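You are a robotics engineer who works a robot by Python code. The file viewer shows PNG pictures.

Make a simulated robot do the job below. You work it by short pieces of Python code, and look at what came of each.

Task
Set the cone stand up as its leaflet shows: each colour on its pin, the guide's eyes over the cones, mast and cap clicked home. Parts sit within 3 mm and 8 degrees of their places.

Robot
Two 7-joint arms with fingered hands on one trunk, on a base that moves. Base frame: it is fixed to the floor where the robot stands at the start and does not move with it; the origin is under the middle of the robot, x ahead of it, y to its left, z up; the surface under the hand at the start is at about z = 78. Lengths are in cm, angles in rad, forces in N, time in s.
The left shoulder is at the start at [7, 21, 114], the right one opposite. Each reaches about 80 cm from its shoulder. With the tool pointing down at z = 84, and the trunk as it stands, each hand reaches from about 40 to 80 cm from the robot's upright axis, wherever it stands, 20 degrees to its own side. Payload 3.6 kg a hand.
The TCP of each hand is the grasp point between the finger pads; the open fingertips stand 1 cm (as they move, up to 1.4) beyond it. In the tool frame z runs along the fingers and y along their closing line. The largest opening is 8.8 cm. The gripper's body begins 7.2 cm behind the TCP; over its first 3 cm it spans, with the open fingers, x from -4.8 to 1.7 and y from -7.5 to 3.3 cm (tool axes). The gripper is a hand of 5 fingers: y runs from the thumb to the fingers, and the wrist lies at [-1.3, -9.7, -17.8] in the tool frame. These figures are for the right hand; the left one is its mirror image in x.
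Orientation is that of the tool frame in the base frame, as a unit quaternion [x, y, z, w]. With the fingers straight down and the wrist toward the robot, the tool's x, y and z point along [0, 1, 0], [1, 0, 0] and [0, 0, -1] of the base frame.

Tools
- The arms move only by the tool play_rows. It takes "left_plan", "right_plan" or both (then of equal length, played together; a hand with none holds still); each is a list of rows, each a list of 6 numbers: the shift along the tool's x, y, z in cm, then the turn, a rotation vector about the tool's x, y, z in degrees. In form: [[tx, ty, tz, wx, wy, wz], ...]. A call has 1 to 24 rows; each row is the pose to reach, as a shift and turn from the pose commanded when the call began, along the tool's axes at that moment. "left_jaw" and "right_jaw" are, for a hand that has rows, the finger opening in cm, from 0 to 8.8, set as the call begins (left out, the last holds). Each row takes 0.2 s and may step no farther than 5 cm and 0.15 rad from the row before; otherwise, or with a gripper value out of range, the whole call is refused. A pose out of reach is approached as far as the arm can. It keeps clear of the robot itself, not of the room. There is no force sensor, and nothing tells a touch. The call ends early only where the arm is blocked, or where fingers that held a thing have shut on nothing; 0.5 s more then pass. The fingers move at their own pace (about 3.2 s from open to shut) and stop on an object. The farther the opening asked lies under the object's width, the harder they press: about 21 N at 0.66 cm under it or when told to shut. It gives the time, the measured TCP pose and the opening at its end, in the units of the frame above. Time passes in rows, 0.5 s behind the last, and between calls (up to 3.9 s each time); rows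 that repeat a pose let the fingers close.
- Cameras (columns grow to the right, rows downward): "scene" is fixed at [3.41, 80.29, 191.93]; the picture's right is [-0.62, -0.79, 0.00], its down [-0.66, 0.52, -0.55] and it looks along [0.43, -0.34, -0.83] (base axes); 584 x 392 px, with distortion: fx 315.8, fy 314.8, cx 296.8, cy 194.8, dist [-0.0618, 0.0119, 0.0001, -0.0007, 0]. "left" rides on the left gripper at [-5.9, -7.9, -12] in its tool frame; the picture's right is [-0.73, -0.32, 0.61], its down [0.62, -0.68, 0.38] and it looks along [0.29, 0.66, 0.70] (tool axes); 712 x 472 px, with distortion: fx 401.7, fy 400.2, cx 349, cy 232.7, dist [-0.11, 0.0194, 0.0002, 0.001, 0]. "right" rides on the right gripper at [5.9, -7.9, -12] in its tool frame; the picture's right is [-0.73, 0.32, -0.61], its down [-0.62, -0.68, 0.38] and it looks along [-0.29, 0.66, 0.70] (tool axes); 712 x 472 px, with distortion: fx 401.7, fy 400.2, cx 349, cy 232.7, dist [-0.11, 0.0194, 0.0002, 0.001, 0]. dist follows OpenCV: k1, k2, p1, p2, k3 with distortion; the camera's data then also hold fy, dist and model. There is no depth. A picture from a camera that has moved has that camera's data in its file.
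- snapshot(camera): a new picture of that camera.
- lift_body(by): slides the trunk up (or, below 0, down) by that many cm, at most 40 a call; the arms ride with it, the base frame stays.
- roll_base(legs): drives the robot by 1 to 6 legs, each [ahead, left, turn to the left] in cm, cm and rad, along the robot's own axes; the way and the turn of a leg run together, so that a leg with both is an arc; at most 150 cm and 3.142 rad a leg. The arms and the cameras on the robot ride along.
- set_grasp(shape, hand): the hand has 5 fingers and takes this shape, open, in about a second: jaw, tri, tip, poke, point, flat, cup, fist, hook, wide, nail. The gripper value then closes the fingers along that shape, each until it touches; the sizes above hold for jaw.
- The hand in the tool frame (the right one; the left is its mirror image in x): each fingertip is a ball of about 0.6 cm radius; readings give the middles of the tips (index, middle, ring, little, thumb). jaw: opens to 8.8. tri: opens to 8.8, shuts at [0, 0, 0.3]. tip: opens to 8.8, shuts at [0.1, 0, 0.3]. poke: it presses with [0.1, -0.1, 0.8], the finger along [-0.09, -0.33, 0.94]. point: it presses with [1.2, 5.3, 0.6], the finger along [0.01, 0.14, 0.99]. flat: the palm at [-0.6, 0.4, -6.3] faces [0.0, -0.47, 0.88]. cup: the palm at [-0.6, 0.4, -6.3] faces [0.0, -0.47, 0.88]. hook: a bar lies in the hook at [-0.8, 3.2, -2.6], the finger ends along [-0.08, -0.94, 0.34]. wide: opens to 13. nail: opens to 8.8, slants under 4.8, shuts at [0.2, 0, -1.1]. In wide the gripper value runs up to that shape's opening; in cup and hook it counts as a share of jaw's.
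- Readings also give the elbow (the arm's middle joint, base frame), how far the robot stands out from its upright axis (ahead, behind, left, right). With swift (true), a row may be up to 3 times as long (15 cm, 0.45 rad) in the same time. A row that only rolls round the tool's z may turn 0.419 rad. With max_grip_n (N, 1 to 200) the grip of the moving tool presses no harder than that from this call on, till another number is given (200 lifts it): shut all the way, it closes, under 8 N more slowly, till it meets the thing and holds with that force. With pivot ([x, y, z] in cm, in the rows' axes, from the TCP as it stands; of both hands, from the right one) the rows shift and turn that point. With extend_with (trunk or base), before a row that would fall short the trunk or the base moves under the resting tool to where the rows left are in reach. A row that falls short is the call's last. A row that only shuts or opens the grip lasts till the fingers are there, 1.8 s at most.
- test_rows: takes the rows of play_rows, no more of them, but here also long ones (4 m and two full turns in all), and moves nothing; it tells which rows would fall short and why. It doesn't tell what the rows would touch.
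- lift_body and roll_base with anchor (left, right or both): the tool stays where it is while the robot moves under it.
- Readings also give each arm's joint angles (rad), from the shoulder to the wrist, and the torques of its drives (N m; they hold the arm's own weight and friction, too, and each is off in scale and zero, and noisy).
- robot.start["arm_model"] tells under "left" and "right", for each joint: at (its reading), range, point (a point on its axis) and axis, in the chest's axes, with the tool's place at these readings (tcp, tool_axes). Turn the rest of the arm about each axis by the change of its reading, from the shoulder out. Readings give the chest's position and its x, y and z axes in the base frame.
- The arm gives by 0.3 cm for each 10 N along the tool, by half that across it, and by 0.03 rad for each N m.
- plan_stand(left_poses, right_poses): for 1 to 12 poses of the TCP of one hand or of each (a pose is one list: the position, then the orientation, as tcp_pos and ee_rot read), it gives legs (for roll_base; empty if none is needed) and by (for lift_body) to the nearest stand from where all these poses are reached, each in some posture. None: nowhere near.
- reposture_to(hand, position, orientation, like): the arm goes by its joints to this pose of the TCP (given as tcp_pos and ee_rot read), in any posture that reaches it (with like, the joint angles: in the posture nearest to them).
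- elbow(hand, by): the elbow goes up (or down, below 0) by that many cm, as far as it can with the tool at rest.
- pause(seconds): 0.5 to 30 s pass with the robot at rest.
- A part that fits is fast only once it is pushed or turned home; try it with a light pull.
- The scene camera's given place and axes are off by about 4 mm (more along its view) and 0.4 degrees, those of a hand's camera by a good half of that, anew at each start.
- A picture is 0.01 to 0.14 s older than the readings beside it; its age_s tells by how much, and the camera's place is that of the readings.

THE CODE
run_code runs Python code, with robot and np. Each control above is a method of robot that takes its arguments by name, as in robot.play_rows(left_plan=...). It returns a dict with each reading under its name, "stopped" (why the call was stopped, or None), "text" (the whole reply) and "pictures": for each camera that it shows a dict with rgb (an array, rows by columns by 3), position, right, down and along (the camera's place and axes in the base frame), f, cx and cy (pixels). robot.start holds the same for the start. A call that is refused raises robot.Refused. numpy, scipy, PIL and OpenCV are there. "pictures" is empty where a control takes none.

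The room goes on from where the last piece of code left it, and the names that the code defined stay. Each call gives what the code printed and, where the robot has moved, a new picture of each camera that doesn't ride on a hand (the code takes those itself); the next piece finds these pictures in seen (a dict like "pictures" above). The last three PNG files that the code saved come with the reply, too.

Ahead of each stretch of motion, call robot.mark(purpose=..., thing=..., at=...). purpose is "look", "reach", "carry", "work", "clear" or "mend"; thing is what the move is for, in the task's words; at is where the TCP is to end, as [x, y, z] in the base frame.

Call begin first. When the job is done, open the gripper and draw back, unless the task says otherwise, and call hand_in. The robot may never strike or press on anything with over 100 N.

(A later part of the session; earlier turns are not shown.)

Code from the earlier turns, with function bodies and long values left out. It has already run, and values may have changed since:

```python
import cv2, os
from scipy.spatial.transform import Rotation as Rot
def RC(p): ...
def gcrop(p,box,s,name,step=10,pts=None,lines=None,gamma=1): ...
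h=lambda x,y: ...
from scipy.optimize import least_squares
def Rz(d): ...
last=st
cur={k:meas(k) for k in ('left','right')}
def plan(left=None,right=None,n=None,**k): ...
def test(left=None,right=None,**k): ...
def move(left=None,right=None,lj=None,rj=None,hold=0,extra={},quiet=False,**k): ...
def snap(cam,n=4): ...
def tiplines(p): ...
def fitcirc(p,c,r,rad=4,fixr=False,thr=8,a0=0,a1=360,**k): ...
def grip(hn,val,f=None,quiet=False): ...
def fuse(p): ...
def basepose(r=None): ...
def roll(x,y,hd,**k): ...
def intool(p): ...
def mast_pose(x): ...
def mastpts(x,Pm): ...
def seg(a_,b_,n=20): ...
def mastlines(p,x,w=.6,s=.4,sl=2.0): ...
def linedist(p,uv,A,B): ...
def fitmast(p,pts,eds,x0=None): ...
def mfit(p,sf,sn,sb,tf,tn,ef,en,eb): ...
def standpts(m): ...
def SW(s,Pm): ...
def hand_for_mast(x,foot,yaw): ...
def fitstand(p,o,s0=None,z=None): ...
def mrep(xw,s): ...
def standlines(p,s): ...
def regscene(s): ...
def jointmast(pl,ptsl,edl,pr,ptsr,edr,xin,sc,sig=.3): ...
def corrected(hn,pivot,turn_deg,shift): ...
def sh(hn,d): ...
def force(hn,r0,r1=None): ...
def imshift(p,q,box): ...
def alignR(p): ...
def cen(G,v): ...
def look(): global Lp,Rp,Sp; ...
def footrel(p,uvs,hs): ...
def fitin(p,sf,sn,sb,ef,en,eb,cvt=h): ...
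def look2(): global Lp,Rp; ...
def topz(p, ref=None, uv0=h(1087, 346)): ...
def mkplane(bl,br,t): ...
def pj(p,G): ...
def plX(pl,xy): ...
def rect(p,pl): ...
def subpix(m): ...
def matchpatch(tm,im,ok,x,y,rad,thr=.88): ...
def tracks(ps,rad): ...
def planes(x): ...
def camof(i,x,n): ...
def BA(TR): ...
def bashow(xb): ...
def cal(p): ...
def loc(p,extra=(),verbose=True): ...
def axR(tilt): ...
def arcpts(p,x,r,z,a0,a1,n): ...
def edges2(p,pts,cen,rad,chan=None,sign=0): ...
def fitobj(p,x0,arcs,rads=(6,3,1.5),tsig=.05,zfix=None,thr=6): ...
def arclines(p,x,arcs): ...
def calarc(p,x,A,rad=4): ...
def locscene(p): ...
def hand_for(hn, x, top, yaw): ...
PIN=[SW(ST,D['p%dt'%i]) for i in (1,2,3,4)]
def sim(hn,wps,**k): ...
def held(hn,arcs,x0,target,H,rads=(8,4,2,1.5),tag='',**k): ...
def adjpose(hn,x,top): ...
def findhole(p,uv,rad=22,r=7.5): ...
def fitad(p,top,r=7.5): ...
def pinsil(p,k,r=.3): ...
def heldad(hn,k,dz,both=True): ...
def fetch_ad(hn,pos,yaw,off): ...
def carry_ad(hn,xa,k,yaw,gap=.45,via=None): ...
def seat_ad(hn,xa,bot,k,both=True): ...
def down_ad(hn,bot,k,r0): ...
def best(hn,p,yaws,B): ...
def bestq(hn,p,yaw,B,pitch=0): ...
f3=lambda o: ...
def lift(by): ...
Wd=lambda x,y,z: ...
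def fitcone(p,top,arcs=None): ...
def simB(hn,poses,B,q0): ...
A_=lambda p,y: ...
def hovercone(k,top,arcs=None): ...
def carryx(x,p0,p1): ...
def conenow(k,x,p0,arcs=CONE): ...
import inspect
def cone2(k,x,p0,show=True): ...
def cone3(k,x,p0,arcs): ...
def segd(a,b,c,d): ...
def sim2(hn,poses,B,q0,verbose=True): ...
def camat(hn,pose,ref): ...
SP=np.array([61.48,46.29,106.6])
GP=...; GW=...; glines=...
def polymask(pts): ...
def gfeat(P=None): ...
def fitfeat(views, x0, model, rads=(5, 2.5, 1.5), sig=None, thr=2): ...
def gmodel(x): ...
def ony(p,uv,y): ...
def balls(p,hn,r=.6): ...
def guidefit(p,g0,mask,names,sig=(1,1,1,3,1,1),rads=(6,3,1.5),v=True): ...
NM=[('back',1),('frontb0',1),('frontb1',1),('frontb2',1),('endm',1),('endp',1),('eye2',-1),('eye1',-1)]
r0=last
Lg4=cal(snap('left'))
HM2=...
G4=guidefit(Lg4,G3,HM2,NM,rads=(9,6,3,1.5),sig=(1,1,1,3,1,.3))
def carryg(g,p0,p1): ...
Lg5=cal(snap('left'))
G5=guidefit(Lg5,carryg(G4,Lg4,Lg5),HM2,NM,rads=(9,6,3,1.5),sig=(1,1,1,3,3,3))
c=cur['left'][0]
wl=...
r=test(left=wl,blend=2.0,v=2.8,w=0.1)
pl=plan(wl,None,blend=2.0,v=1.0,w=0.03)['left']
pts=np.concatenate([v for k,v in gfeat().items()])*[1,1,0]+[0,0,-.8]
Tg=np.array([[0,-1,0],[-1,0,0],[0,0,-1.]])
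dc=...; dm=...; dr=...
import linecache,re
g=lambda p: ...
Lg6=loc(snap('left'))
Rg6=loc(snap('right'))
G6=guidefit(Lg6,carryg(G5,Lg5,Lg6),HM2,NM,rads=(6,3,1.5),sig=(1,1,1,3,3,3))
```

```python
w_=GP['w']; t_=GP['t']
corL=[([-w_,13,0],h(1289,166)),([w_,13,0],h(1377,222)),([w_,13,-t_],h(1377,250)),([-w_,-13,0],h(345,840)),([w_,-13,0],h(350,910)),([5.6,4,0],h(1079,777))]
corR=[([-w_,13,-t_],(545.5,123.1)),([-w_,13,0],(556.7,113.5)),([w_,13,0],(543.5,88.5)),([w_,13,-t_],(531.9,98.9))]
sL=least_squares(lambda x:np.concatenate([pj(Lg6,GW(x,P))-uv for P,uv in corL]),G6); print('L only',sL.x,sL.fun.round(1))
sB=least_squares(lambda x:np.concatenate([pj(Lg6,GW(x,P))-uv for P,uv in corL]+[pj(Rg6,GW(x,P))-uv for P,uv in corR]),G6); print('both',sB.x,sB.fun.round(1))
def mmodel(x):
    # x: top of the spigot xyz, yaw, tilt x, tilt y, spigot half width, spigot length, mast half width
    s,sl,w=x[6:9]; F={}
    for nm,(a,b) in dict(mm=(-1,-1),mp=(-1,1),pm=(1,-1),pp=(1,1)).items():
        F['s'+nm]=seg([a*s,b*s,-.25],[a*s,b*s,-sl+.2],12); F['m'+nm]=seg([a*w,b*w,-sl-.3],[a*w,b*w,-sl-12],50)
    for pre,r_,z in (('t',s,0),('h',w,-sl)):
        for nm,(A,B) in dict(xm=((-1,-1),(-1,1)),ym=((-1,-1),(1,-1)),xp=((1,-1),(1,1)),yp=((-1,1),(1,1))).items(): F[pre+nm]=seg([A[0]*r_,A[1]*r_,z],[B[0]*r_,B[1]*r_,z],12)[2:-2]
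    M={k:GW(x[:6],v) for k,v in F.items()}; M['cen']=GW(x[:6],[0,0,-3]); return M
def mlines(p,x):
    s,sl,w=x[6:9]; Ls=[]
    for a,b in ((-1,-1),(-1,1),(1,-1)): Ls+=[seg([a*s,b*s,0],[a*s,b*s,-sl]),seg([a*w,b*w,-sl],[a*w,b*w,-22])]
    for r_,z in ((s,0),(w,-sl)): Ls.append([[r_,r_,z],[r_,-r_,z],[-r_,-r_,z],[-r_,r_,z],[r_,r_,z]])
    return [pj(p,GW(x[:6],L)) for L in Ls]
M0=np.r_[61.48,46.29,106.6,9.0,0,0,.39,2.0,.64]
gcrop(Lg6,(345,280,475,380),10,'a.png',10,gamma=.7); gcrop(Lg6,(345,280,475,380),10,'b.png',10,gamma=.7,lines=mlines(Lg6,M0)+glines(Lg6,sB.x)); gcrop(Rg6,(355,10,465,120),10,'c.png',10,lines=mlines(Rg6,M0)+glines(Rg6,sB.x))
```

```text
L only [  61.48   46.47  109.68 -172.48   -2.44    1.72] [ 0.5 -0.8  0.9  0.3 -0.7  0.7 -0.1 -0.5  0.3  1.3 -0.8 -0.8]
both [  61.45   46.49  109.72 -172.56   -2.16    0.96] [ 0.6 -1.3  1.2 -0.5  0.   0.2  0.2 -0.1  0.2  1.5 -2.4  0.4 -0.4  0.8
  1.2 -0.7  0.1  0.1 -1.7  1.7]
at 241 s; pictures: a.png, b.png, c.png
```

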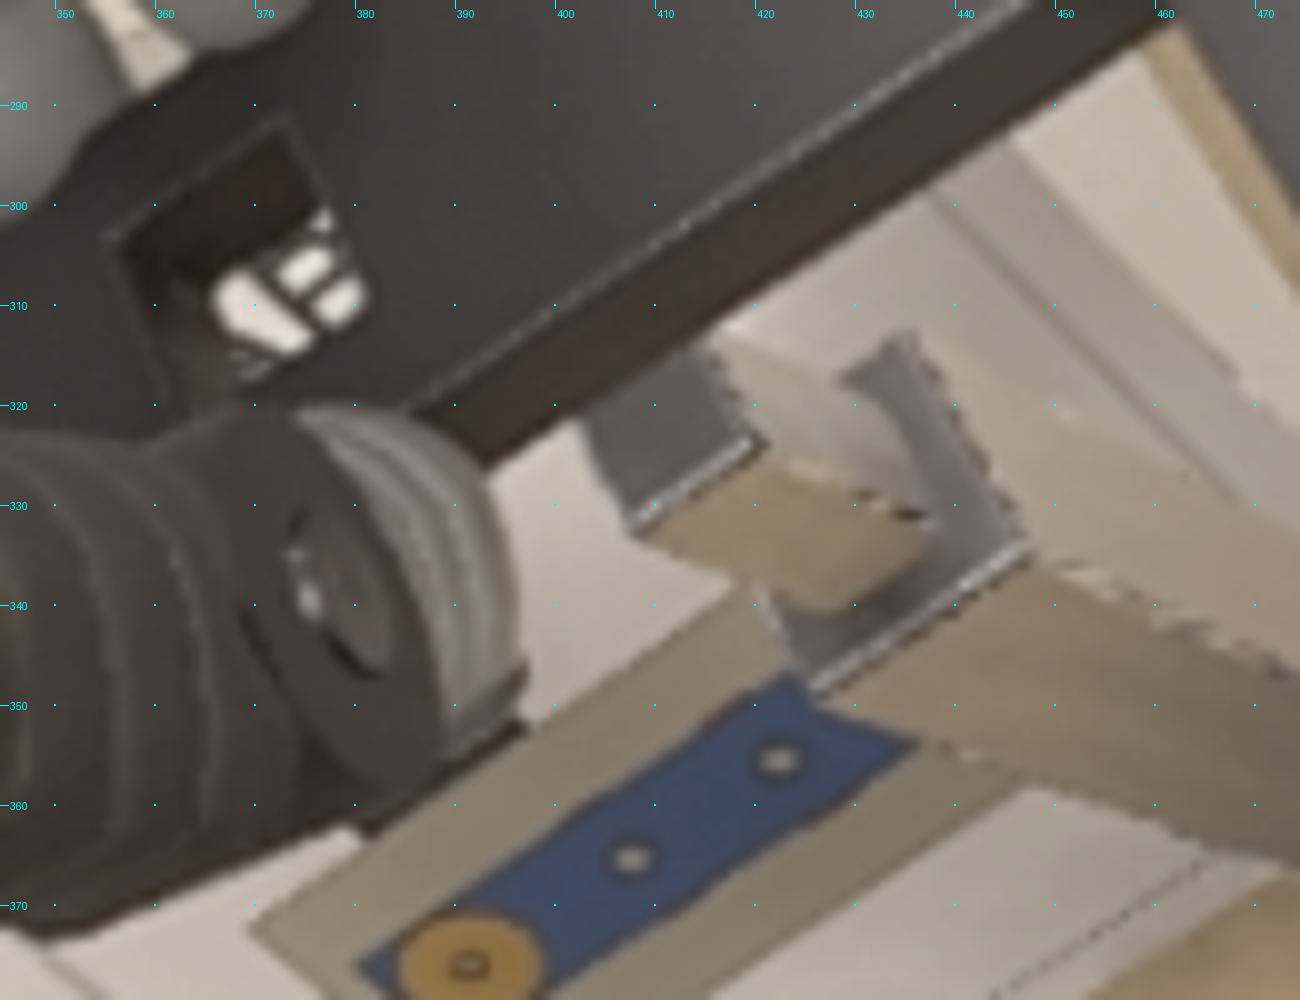

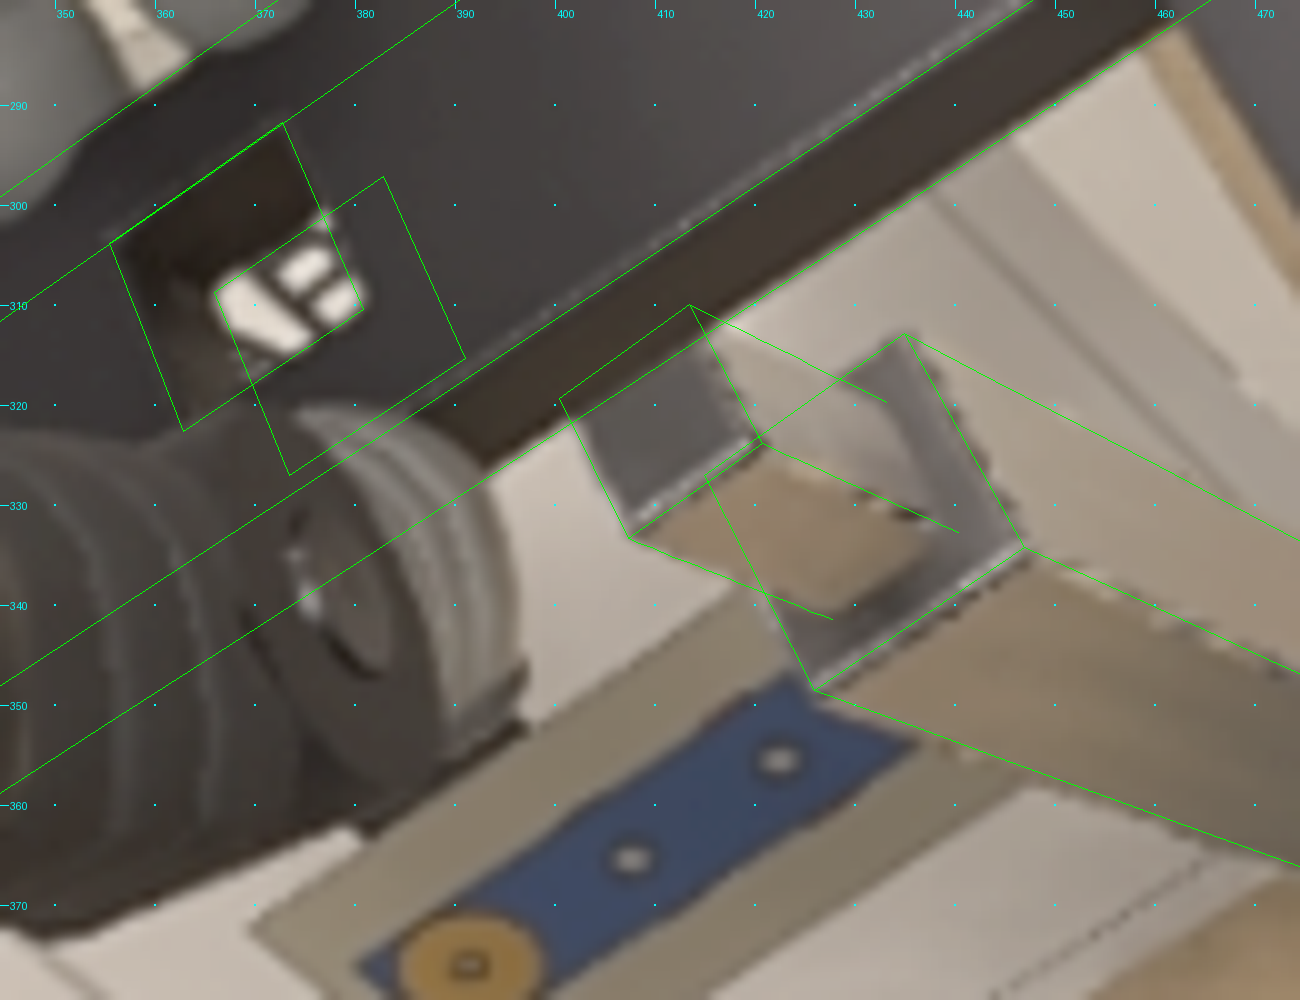

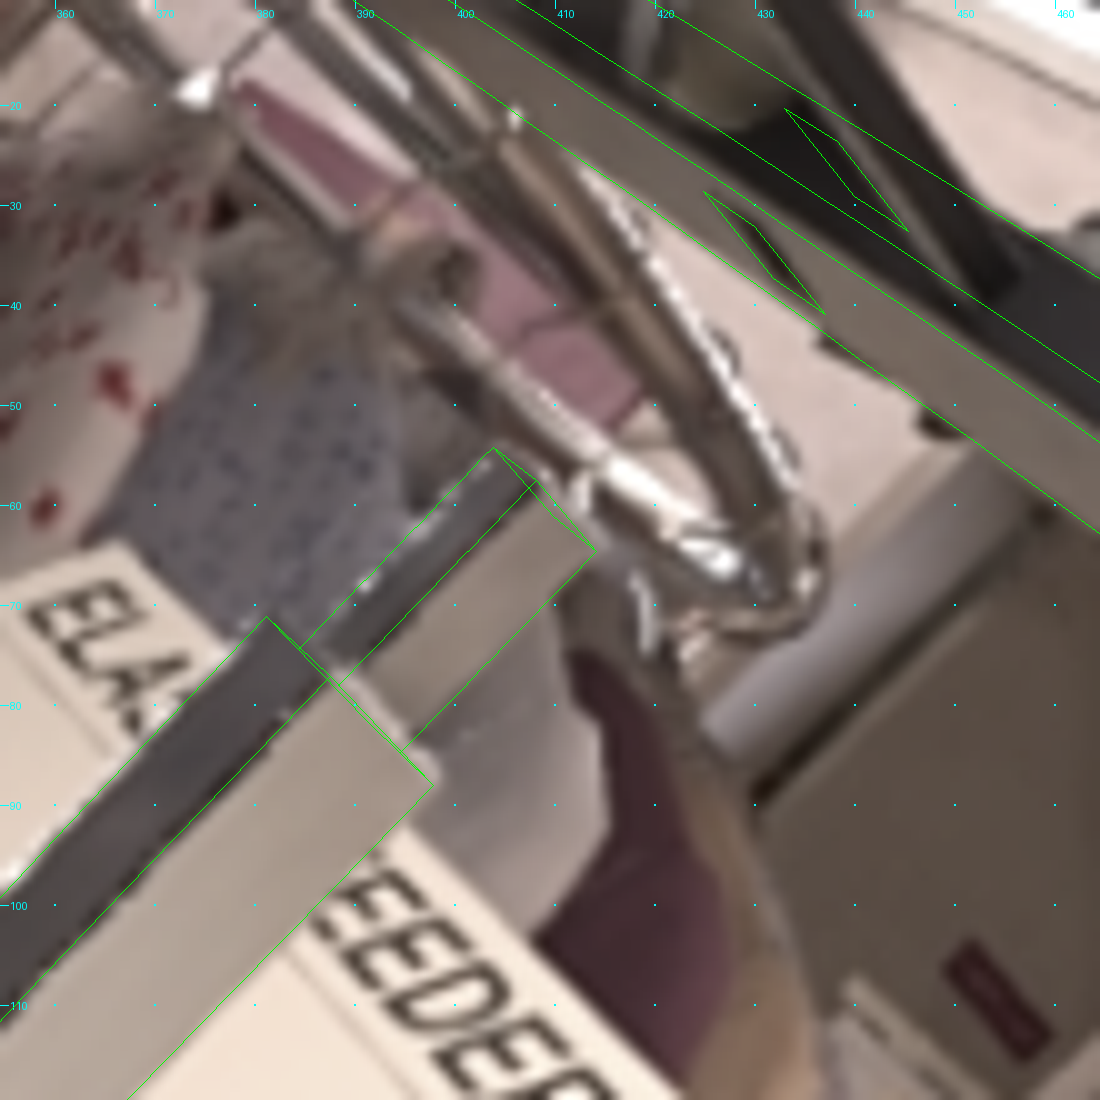

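```python
_gf=gfeat
def gfeat(P=None):
    P=P or GP; F=_gf(P); w,l,t,hh=[P[k] for k in ('w','l','t','h')]
    F['Rbackb']=seg([-w,2,-t],[-w,l-.3,-t],40); F['Rfrontb']=seg([w,-6,-t],[w,l-.3,-t],60); F['Rfront']=seg([w,7,0],[w,10,0],15)
    F['Rendback']=seg([-w,l,-.15],[-w,l,-t+.15],8); F['Rendb']=seg([-w+.2,l,-t],[w-.2,l,-t],10)
    return F
NR=['Rbackb','Rfrontb','Rfront','Rendback','Rendb','endp']
def gboth(g0,pL,pR,rads=(3,2,1.5),v=True):
    x,rep=fitfeat([(pL,NM+[('front0',),][:0],HM2),(pR,NR,None)],g0,gmodel,rads=rads,sig=np.array([1,1,1,3,3,3.]),thr=1.5)
    b=GW(x,[0,0,-GP['t']])
    if v: print(x.round(3),rep)
    print('hole bottom - spigot top',(b-SP).round(3),'yaw err',round(x[3]+170.98,2),'tilt',x[4:6])
    return x,b
SP=np.array([61.48,46.29,106.58])
G6,b6=gboth(sB.x,Lg6,Rg6)
def gcorr(x,gap,extra=(0,0,0),rot=True):
    b=GW(x,[0,0,-GP['t']]); R=(GW(x,np.eye(3))-x[:3]).T; turn=Rot.from_matrix(Rz(-170.98)@R.T).as_rotvec(degrees=True)*rot
    return corrected('left',b,turn,SP+[0,0,gap]-b+extra)
tg=gcorr(G6,0.3); print(tg[0])
r0=last
move(left=[(tg[0]+[0,0,1.2],tg[1]),tg],v=0.6,blend=.3)
print('F',force('left',r0))
Lg7=loc(snap('left')); Rg7=dict(Rg6,rgb=snap('right')['rgb']); print('right cam moved',loc(snap('right'))['position']-Rg6['position'])
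Rg7=loc(snap('right'))
G7,b7=gboth(carryg(G6,Lg6,Lg7),Lg7,Rg7,rads=(6,3,1.5))
M0=np.r_[SP,9.0,0,0,.38,1.9,.64]
def gshow(pL,pR,x):
    gcrop(pL,(335,270,455,370),10,'a.png',10,gamma=.6); gcrop(pL,(335,270,455,370),10,'b.png',10,gamma=.6,lines=mlines(pL,M0)+glines(pL,x)); gcrop(pR,(355,10,465,120),9,'c.png',10,lines=mlines(pR,M0)+glines(pR,x))
gshow(Lg7,Rg7,G7)
```

```text
[  61.46   46.46  109.75 -172.51   -2.21   -0.27] {'l:back': (51, -0.14, 0.06), 'l:frontb0': (17, 0.03, 0.1), 'l:frontb1': (7, -0.02, 0.01), 'l:frontb2': (16, -0.01, 0.05), 'l:endm': (10, 0.18, 0.1), 'l:eye2': (23, -0.11, 0.24), 'r:Rbackb': (31, -0.13, 0.16), 'r:Rfrontb': (60, 0.14, 0.07), 'r:Rfront': (14, 0.32, 0.06), 'r:Rendback': (8, 0.17, 0.05), 'r:Rendb': (10, 0.12, 0.1), 'r:endp': (10, 1.02, 0.01)}
hole bottom - spigot top [-0.03  0.2   2.37] yaw err -1.53 tilt [-2.21 -0.27]
[ 61.72  46.13 107.73]
left cmd [ 61.72  46.13 107.73] meas-cmd [-0.4   0.21  0.01] [-0.09  0.09  0.43] fk-cmd [-0.56 -0.03  0.12] [0.1  0.09 0.42] open 1.49
  q [2.121, 0.745, -2.15, 1.936, 1.283, -0.887, 1.178] tau [10.4, -2.06, 5.76, -1.36, -0.32, 0.17, -0.08] elbow [27.67, 61.76, 133.39]
  tips [[-0.59, 1.27, 0.39], [0.69, 1.3, 0.32], [2.15, -0.43, -5.52], [3.12, -0.5, -6.04], [-0.08, -1.63, 0.24]]
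t 242.3 base [14.6, 14.34, 0.35] chest [14.72, 14.43, 122.01]
F [-1.6   0.35  1.97]
loc 22 marks, px 0.07 shift [ 0.03 -0.12  0.04] [0.03 0.01 0.01]
loc 10 marks, px 0.14 shift [-0.   -0.15 -0.07] [-0.05  0.01 -0.27]
right cam moved [ 0. -0. -0.]
loc 10 marks, px 0.14 shift [-0.   -0.15 -0.07] [-0.05  0.01 -0.27]
[  61.37   46.28  107.82 -168.88   -1.5     7.72] {'l:back': (23, 0.05, 0.41), 'l:frontb0': (2, -0.15, 0.14), 'l:frontb1': (5, 0.39, 0.29), 'l:frontb2': (5, -0.37, 0.71), 'l:endm': (4, 0.1, 0.22), 'l:endp': (6, -0.02, 0.75), 'l:eye2': (1, -0.01, 0.0), 'r:Rbackb': (38, 0.03, 0.05), 'r:Rfrontb': (60, 0.01, 0.05), 'r:Rfront': (9, -0.75, 0.51), 'r:Rendback': (2, -0.18, 0.6), 'r:Rendb': (7, -0.17, 0.31), 'r:endp': (5, 1.06, 0.1)}
hole bottom - spigot top [-0.01  0.04  0.45] yaw err 2.1 tilt [-1.5   7.72]
at 242 s; pictures: scene, a.png, b.png, c.png
```

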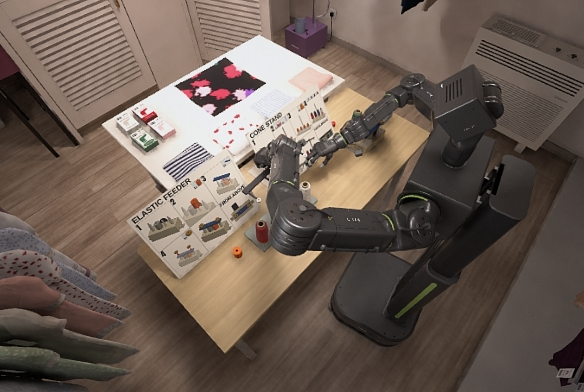

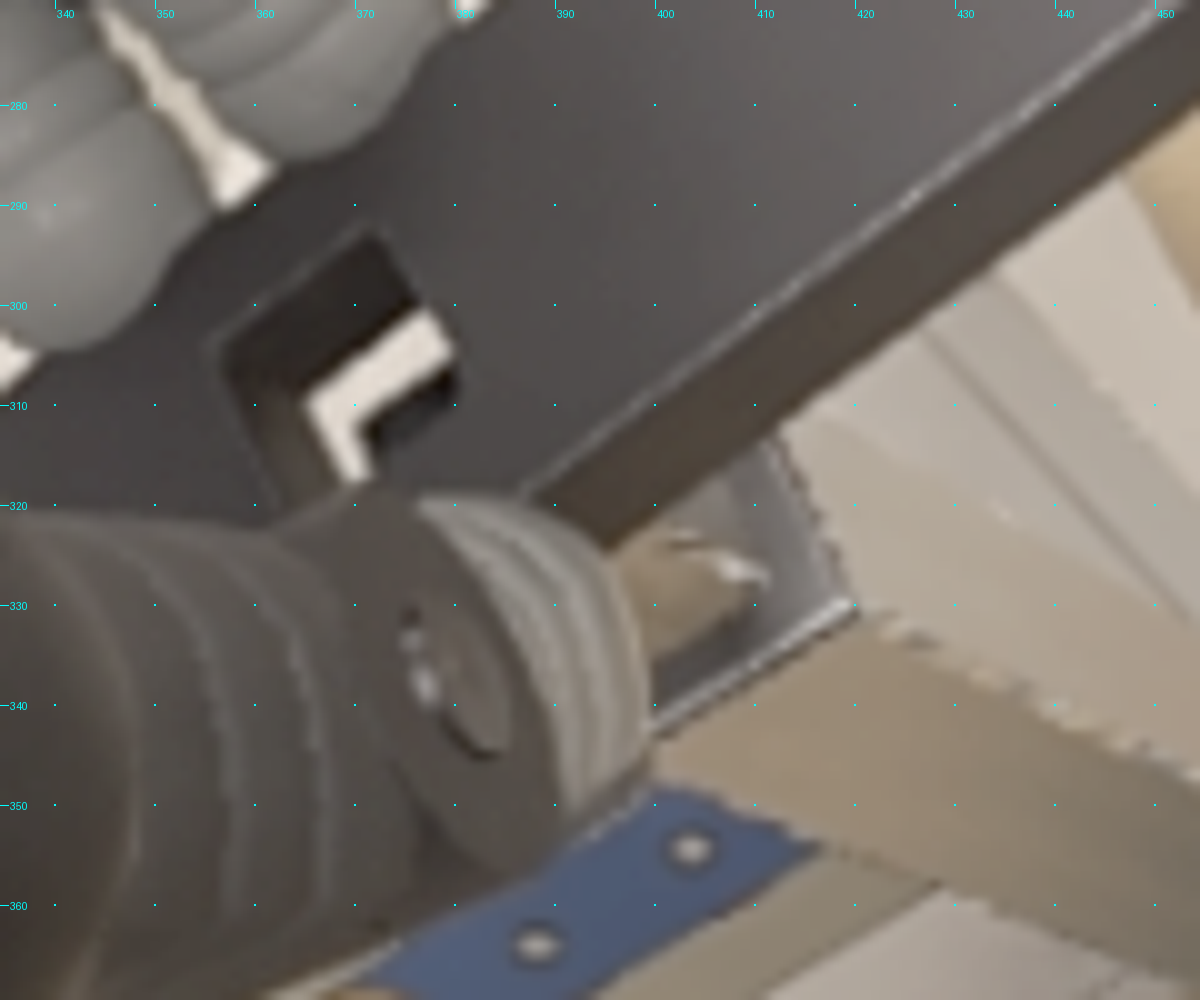

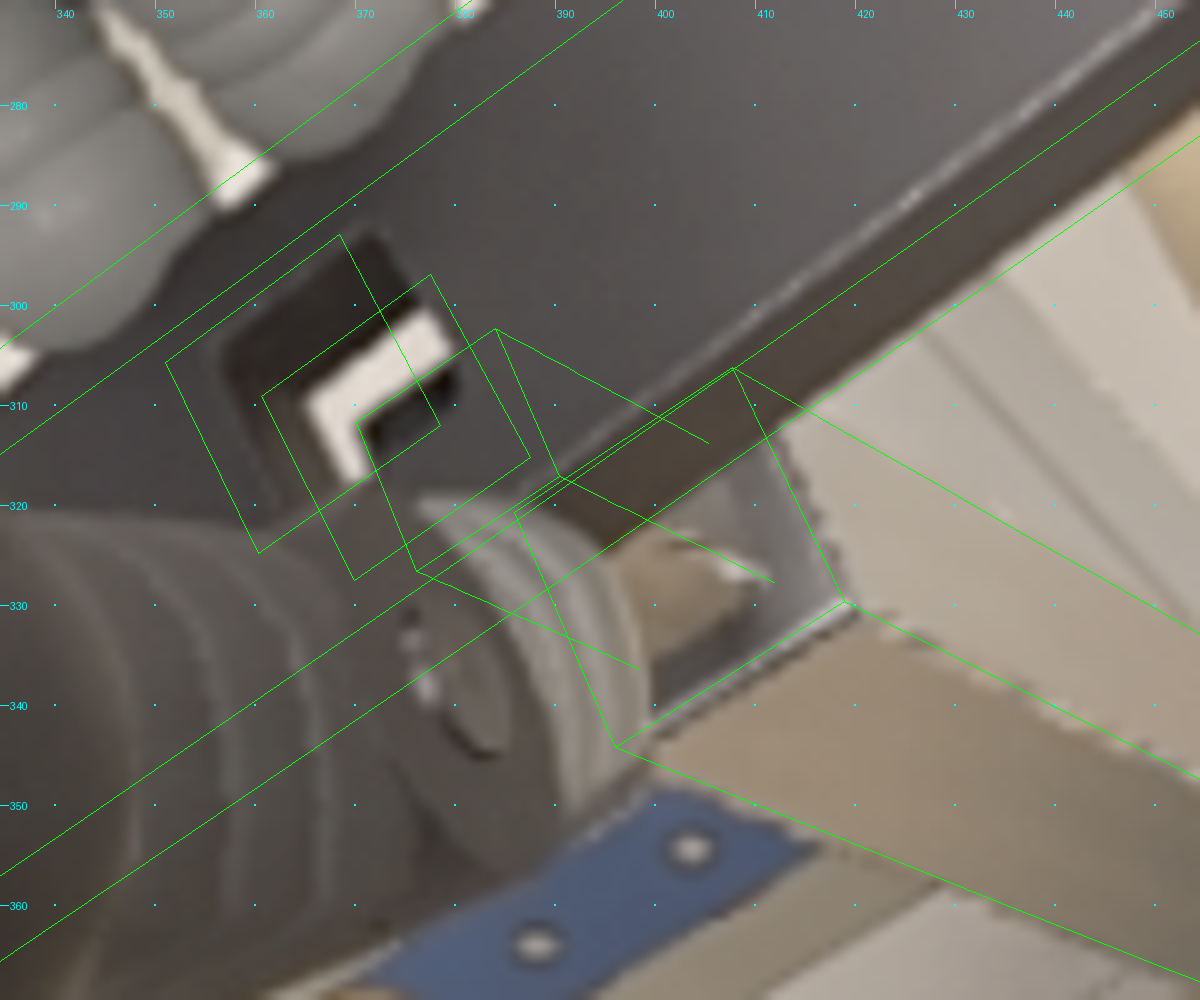

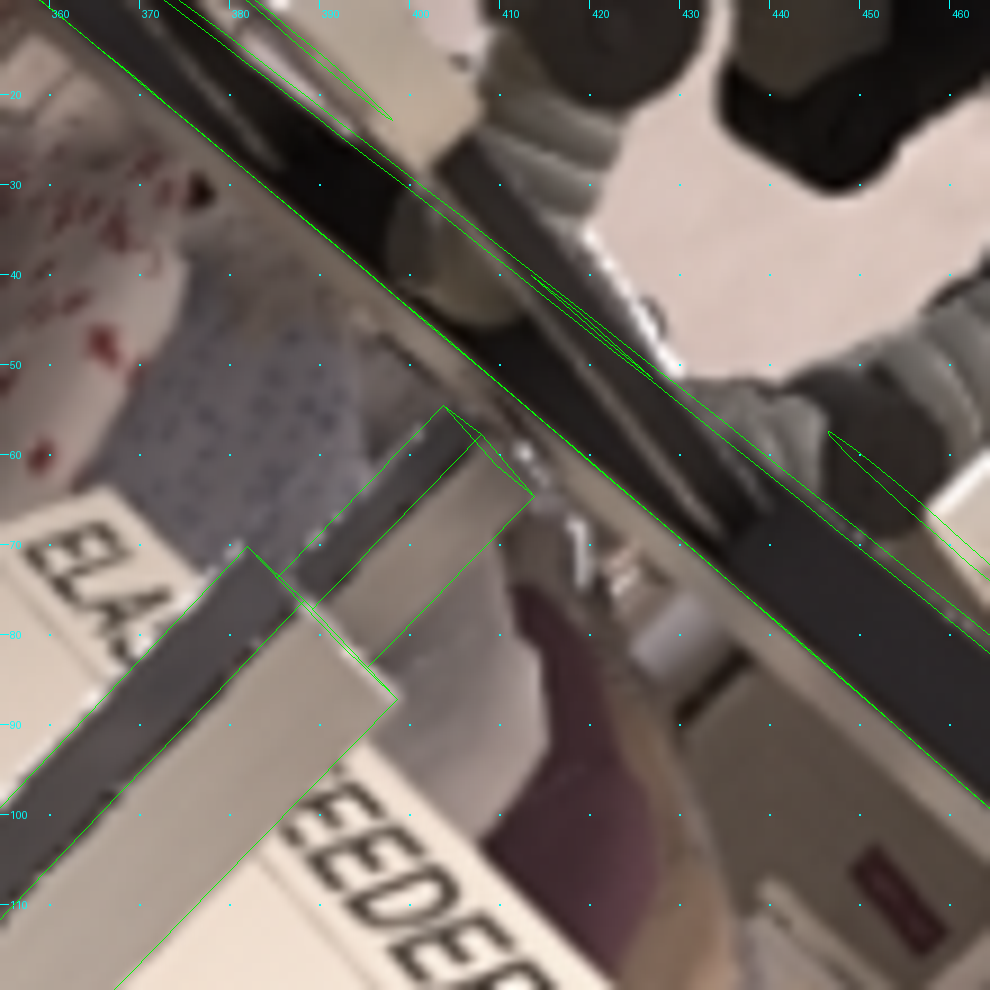

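```python
_gf2=gfeat
def gfeat(P=None):
    P=P or GP; F=_gf2(P); w,l,t,hh=[P[k] for k in ('w','l','t','h')]
    F['winx']=seg([-hh,-hh+.12,-t],[-hh,-hh+.45,-t],10); F['winy']=seg([-hh+.1,-hh,-t],[-hh+.32,-hh,-t],10)
    return F
def grobust(g0,pL,pR):
    best=None
    for dy in (0,-2,2):
        x,rep=fitfeat([(pL,NM,HM2)],g0+[0,0,0,dy,0,0],gmodel,rads=(14,8,4,2),sig=np.array([.2,.2,.2,3,2,2.]),thr=3)
        sc=sum(n for n,m,s in rep.values() if abs(m)<.6 and s<.35)
        if best is None or sc>best[0]: best=(sc,x)
    print('left only',best)
    x,rep=fitfeat([(pL,NM+[('winx',-1),('winy',-1)],HM2&~polymask([(355,295),(382,295),(382,318),(355,318)])),(pR,NR,None)],best[1],gmodel,rads=(3,2,1.5),sig=np.array([1,1,1,3,3,3.]),thr=1.5)
    b=GW(x,[0,0,-GP['t']]); print(x.round(3),rep); print('hole bottom - spigot top',(b-SP).round(3),'yaw err',round(x[3]+170.98,2),'tilt',x[4:6]); return x,b
G7,b7=grobust(carryg(G6,Lg6,Lg7),Lg7,Rg7)
gshow(Lg7,Rg7,G7); gcrop(Lg7,(0,0,712,472),2,'a.png',50,lines=glines(Lg7,G7)); gcrop(Rg7,(330,0,570,170),6,'c.png',20,lines=glines(Rg7,G7))
```

```text
left only (138, array([  61.49,   46.21,  107.62, -166.55,   -1.2 ,    1.78]))
[  61.46   46.18  107.69 -166.55   -1.2     0.22] {'l:back': (51, -0.1, 0.09), 'l:frontb0': (18, 0.0, 0.0), 'l:frontb1': (8, -0.04, 0.05), 'l:frontb2': (20, 0.01, 0.0), 'l:endm': (8, 1.02, 0.15), 'l:endp': (2, 1.59, 0.05), 'l:eye2': (24, -0.06, 0.27), 'l:winy': (10, -0.09, 0.0), 'r:Rbackb': (37, -0.22, 0.1), 'r:Rfrontb': (60, 0.12, 0.05), 'r:Rfront': (4, 0.68, 0.15), 'r:Rendback': (6, 0.17, 0.1), 'r:Rendb': (8, -0.12, 0.31), 'r:endp': (10, 0.88, 0.09)}
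hole bottom - spigot top [-0.02 -0.09  0.31] yaw err 4.43 tilt [-1.2   0.22]
at 242 s; pictures: b.png, a.png, c.png
```

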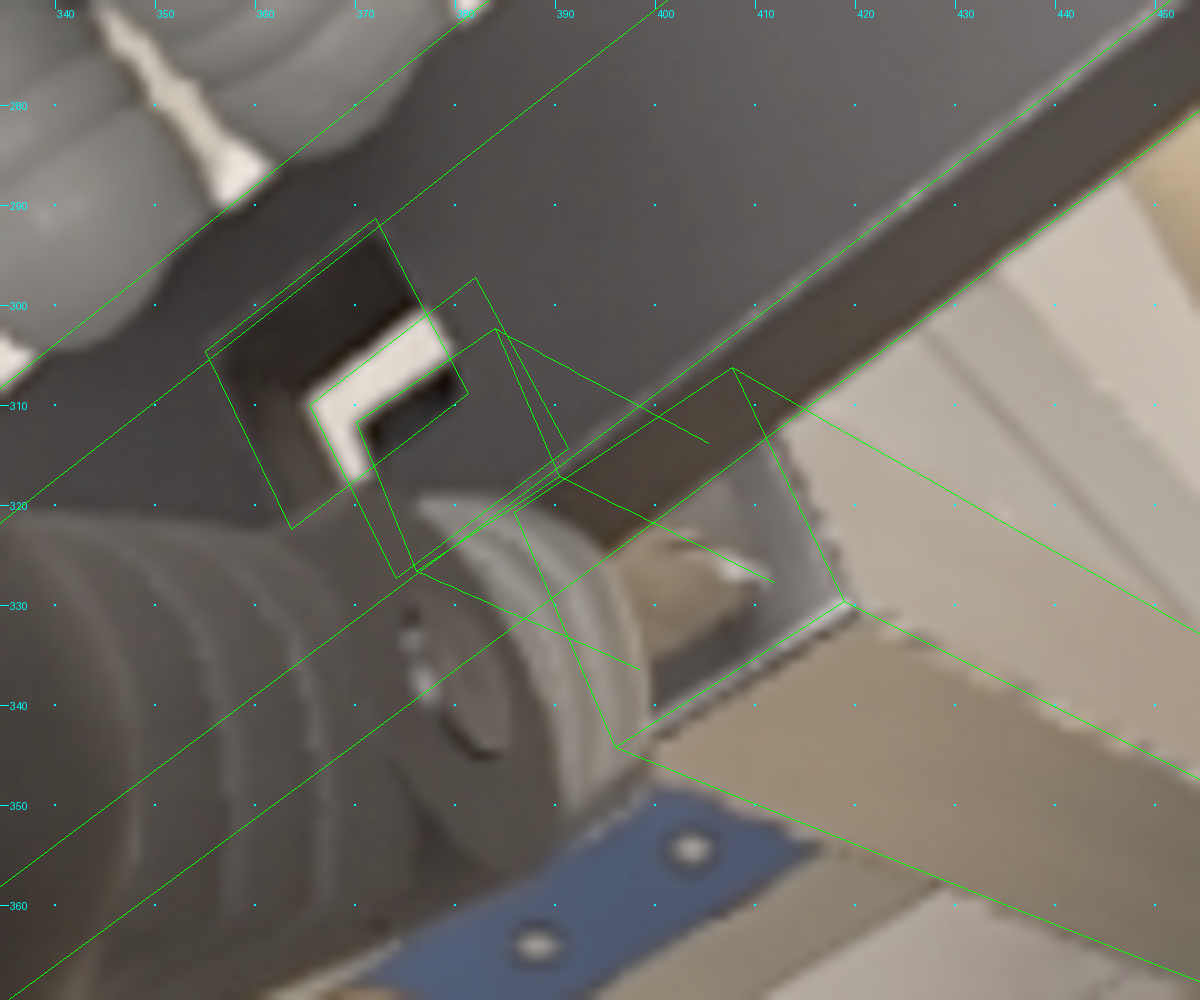

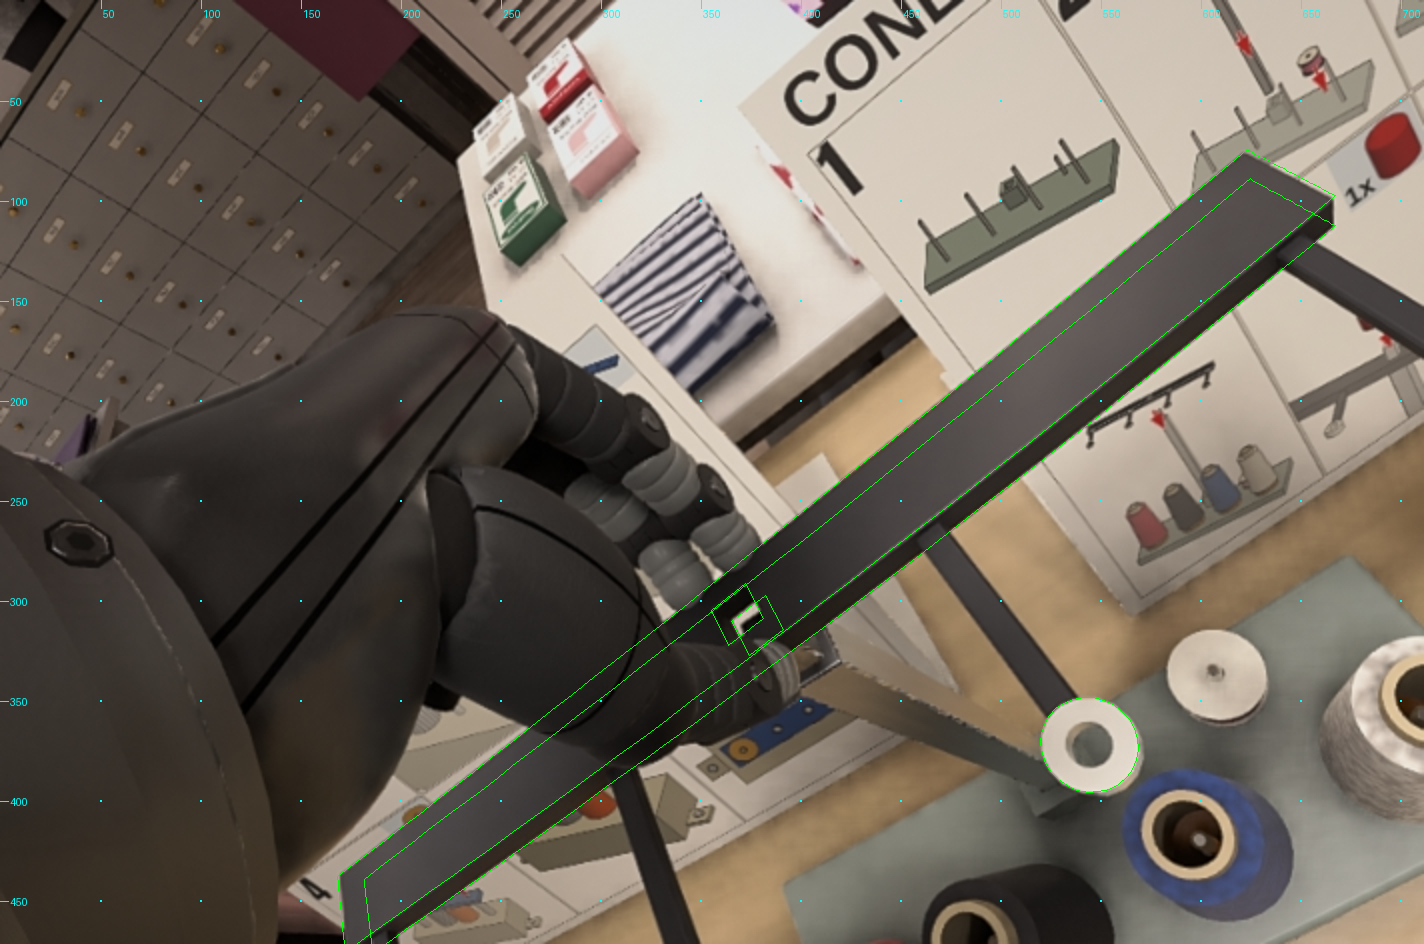

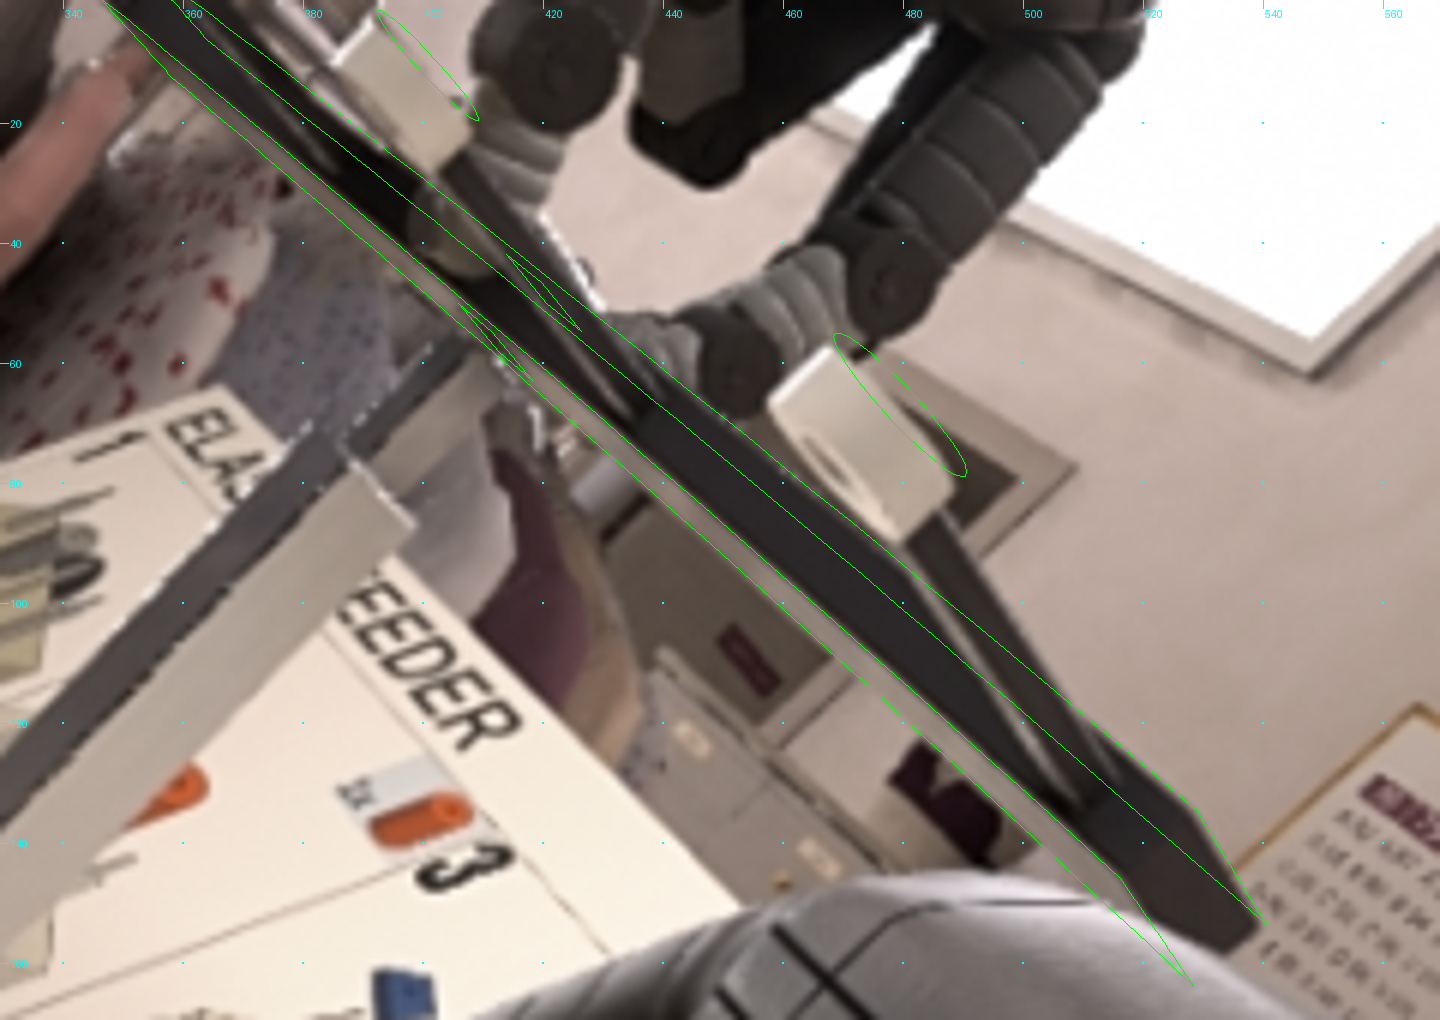

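```python
GP.update(h=.445)
x=G7.copy(); x[3]-=0.6
tg=gcorr(x,0.12); print(tg[0]-cur['left'][0])
r1=last
move(left=[tg],n=2)
print('F',force('left',r1))
Lg8=loc(snap('left')); Rg8=loc(snap('right'))
G8,b8=grobust(carryg(G7,Lg7,Lg8),Lg8,Rg8)
gshow(Lg8,Rg8,G8)
```

```text
[ 0.03  0.12 -0.19]
left cmd [ 61.75  46.25 107.54] meas-cmd [-0.46  0.2   0.07] [ 0.11 -0.14  0.68] fk-cmd [-0.48  0.18  0.38] [ 0.27 -0.17  0.77] open 1.48
  q [2.122, 0.764, -2.162, 1.923, 1.323, -0.826, 1.086] tau [10.03, -2.07, 5.72, -1.51, -0.22, 0.26, -0.01] elbow [26.75, 62.1, 133.26]
  tips [[-0.66, 1.22, 0.36], [0.69, 1.3, 0.32], [2.15, -0.43, -5.52], [3.12, -0.5, -6.04], [0.12, -1.55, 0.19]]
t 243.2 base [14.6, 14.34, 0.35] chest [14.75, 14.61, 122.17]
F [ 0.61 -0.59 -0.72]
loc 24 marks, px 0.08 shift [ 0.02 -0.06  0.05] [0.07 0.06 0.04]
loc 10 marks, px 0.12 shift [ 0.01 -0.15 -0.07] [-0.05  0.01 -0.25]
left only (136, array([  61.48,   46.37,  107.47, -173.75,    1.51,    2.09]))
[  61.45   46.35  107.54 -173.63    1.29    0.77] {'l:back': (52, -0.09, 0.08), 'l:frontb0': (16, 0.08, 0.1), 'l:frontb1': (7, -0.02, 0.0), 'l:frontb2': (19, -0.21, 0.1), 'l:endm': (1, 1.72, 0.0), 'l:endp': (10, 0.83, 0.1), 'l:eye2': (22, -0.07, 0.19), 'l:winy': (10, 0.0, 0.1), 'r:Rbackb': (40, -0.15, 0.15), 'r:Rfrontb': (60, 0.16, 0.12), 'r:Rfront': (14, 0.82, 0.23), 'r:Rendback': (8, -0.59, 0.0), 'r:Rendb': (9, -0.48, 0.2), 'r:endp': (10, 0.42, 0.1)}
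hole bottom - spigot top [-0.02  0.05  0.16] yaw err -2.65 tilt [1.29 0.77]
at 243 s; pictures: scene, a.png, b.png, c.png
```

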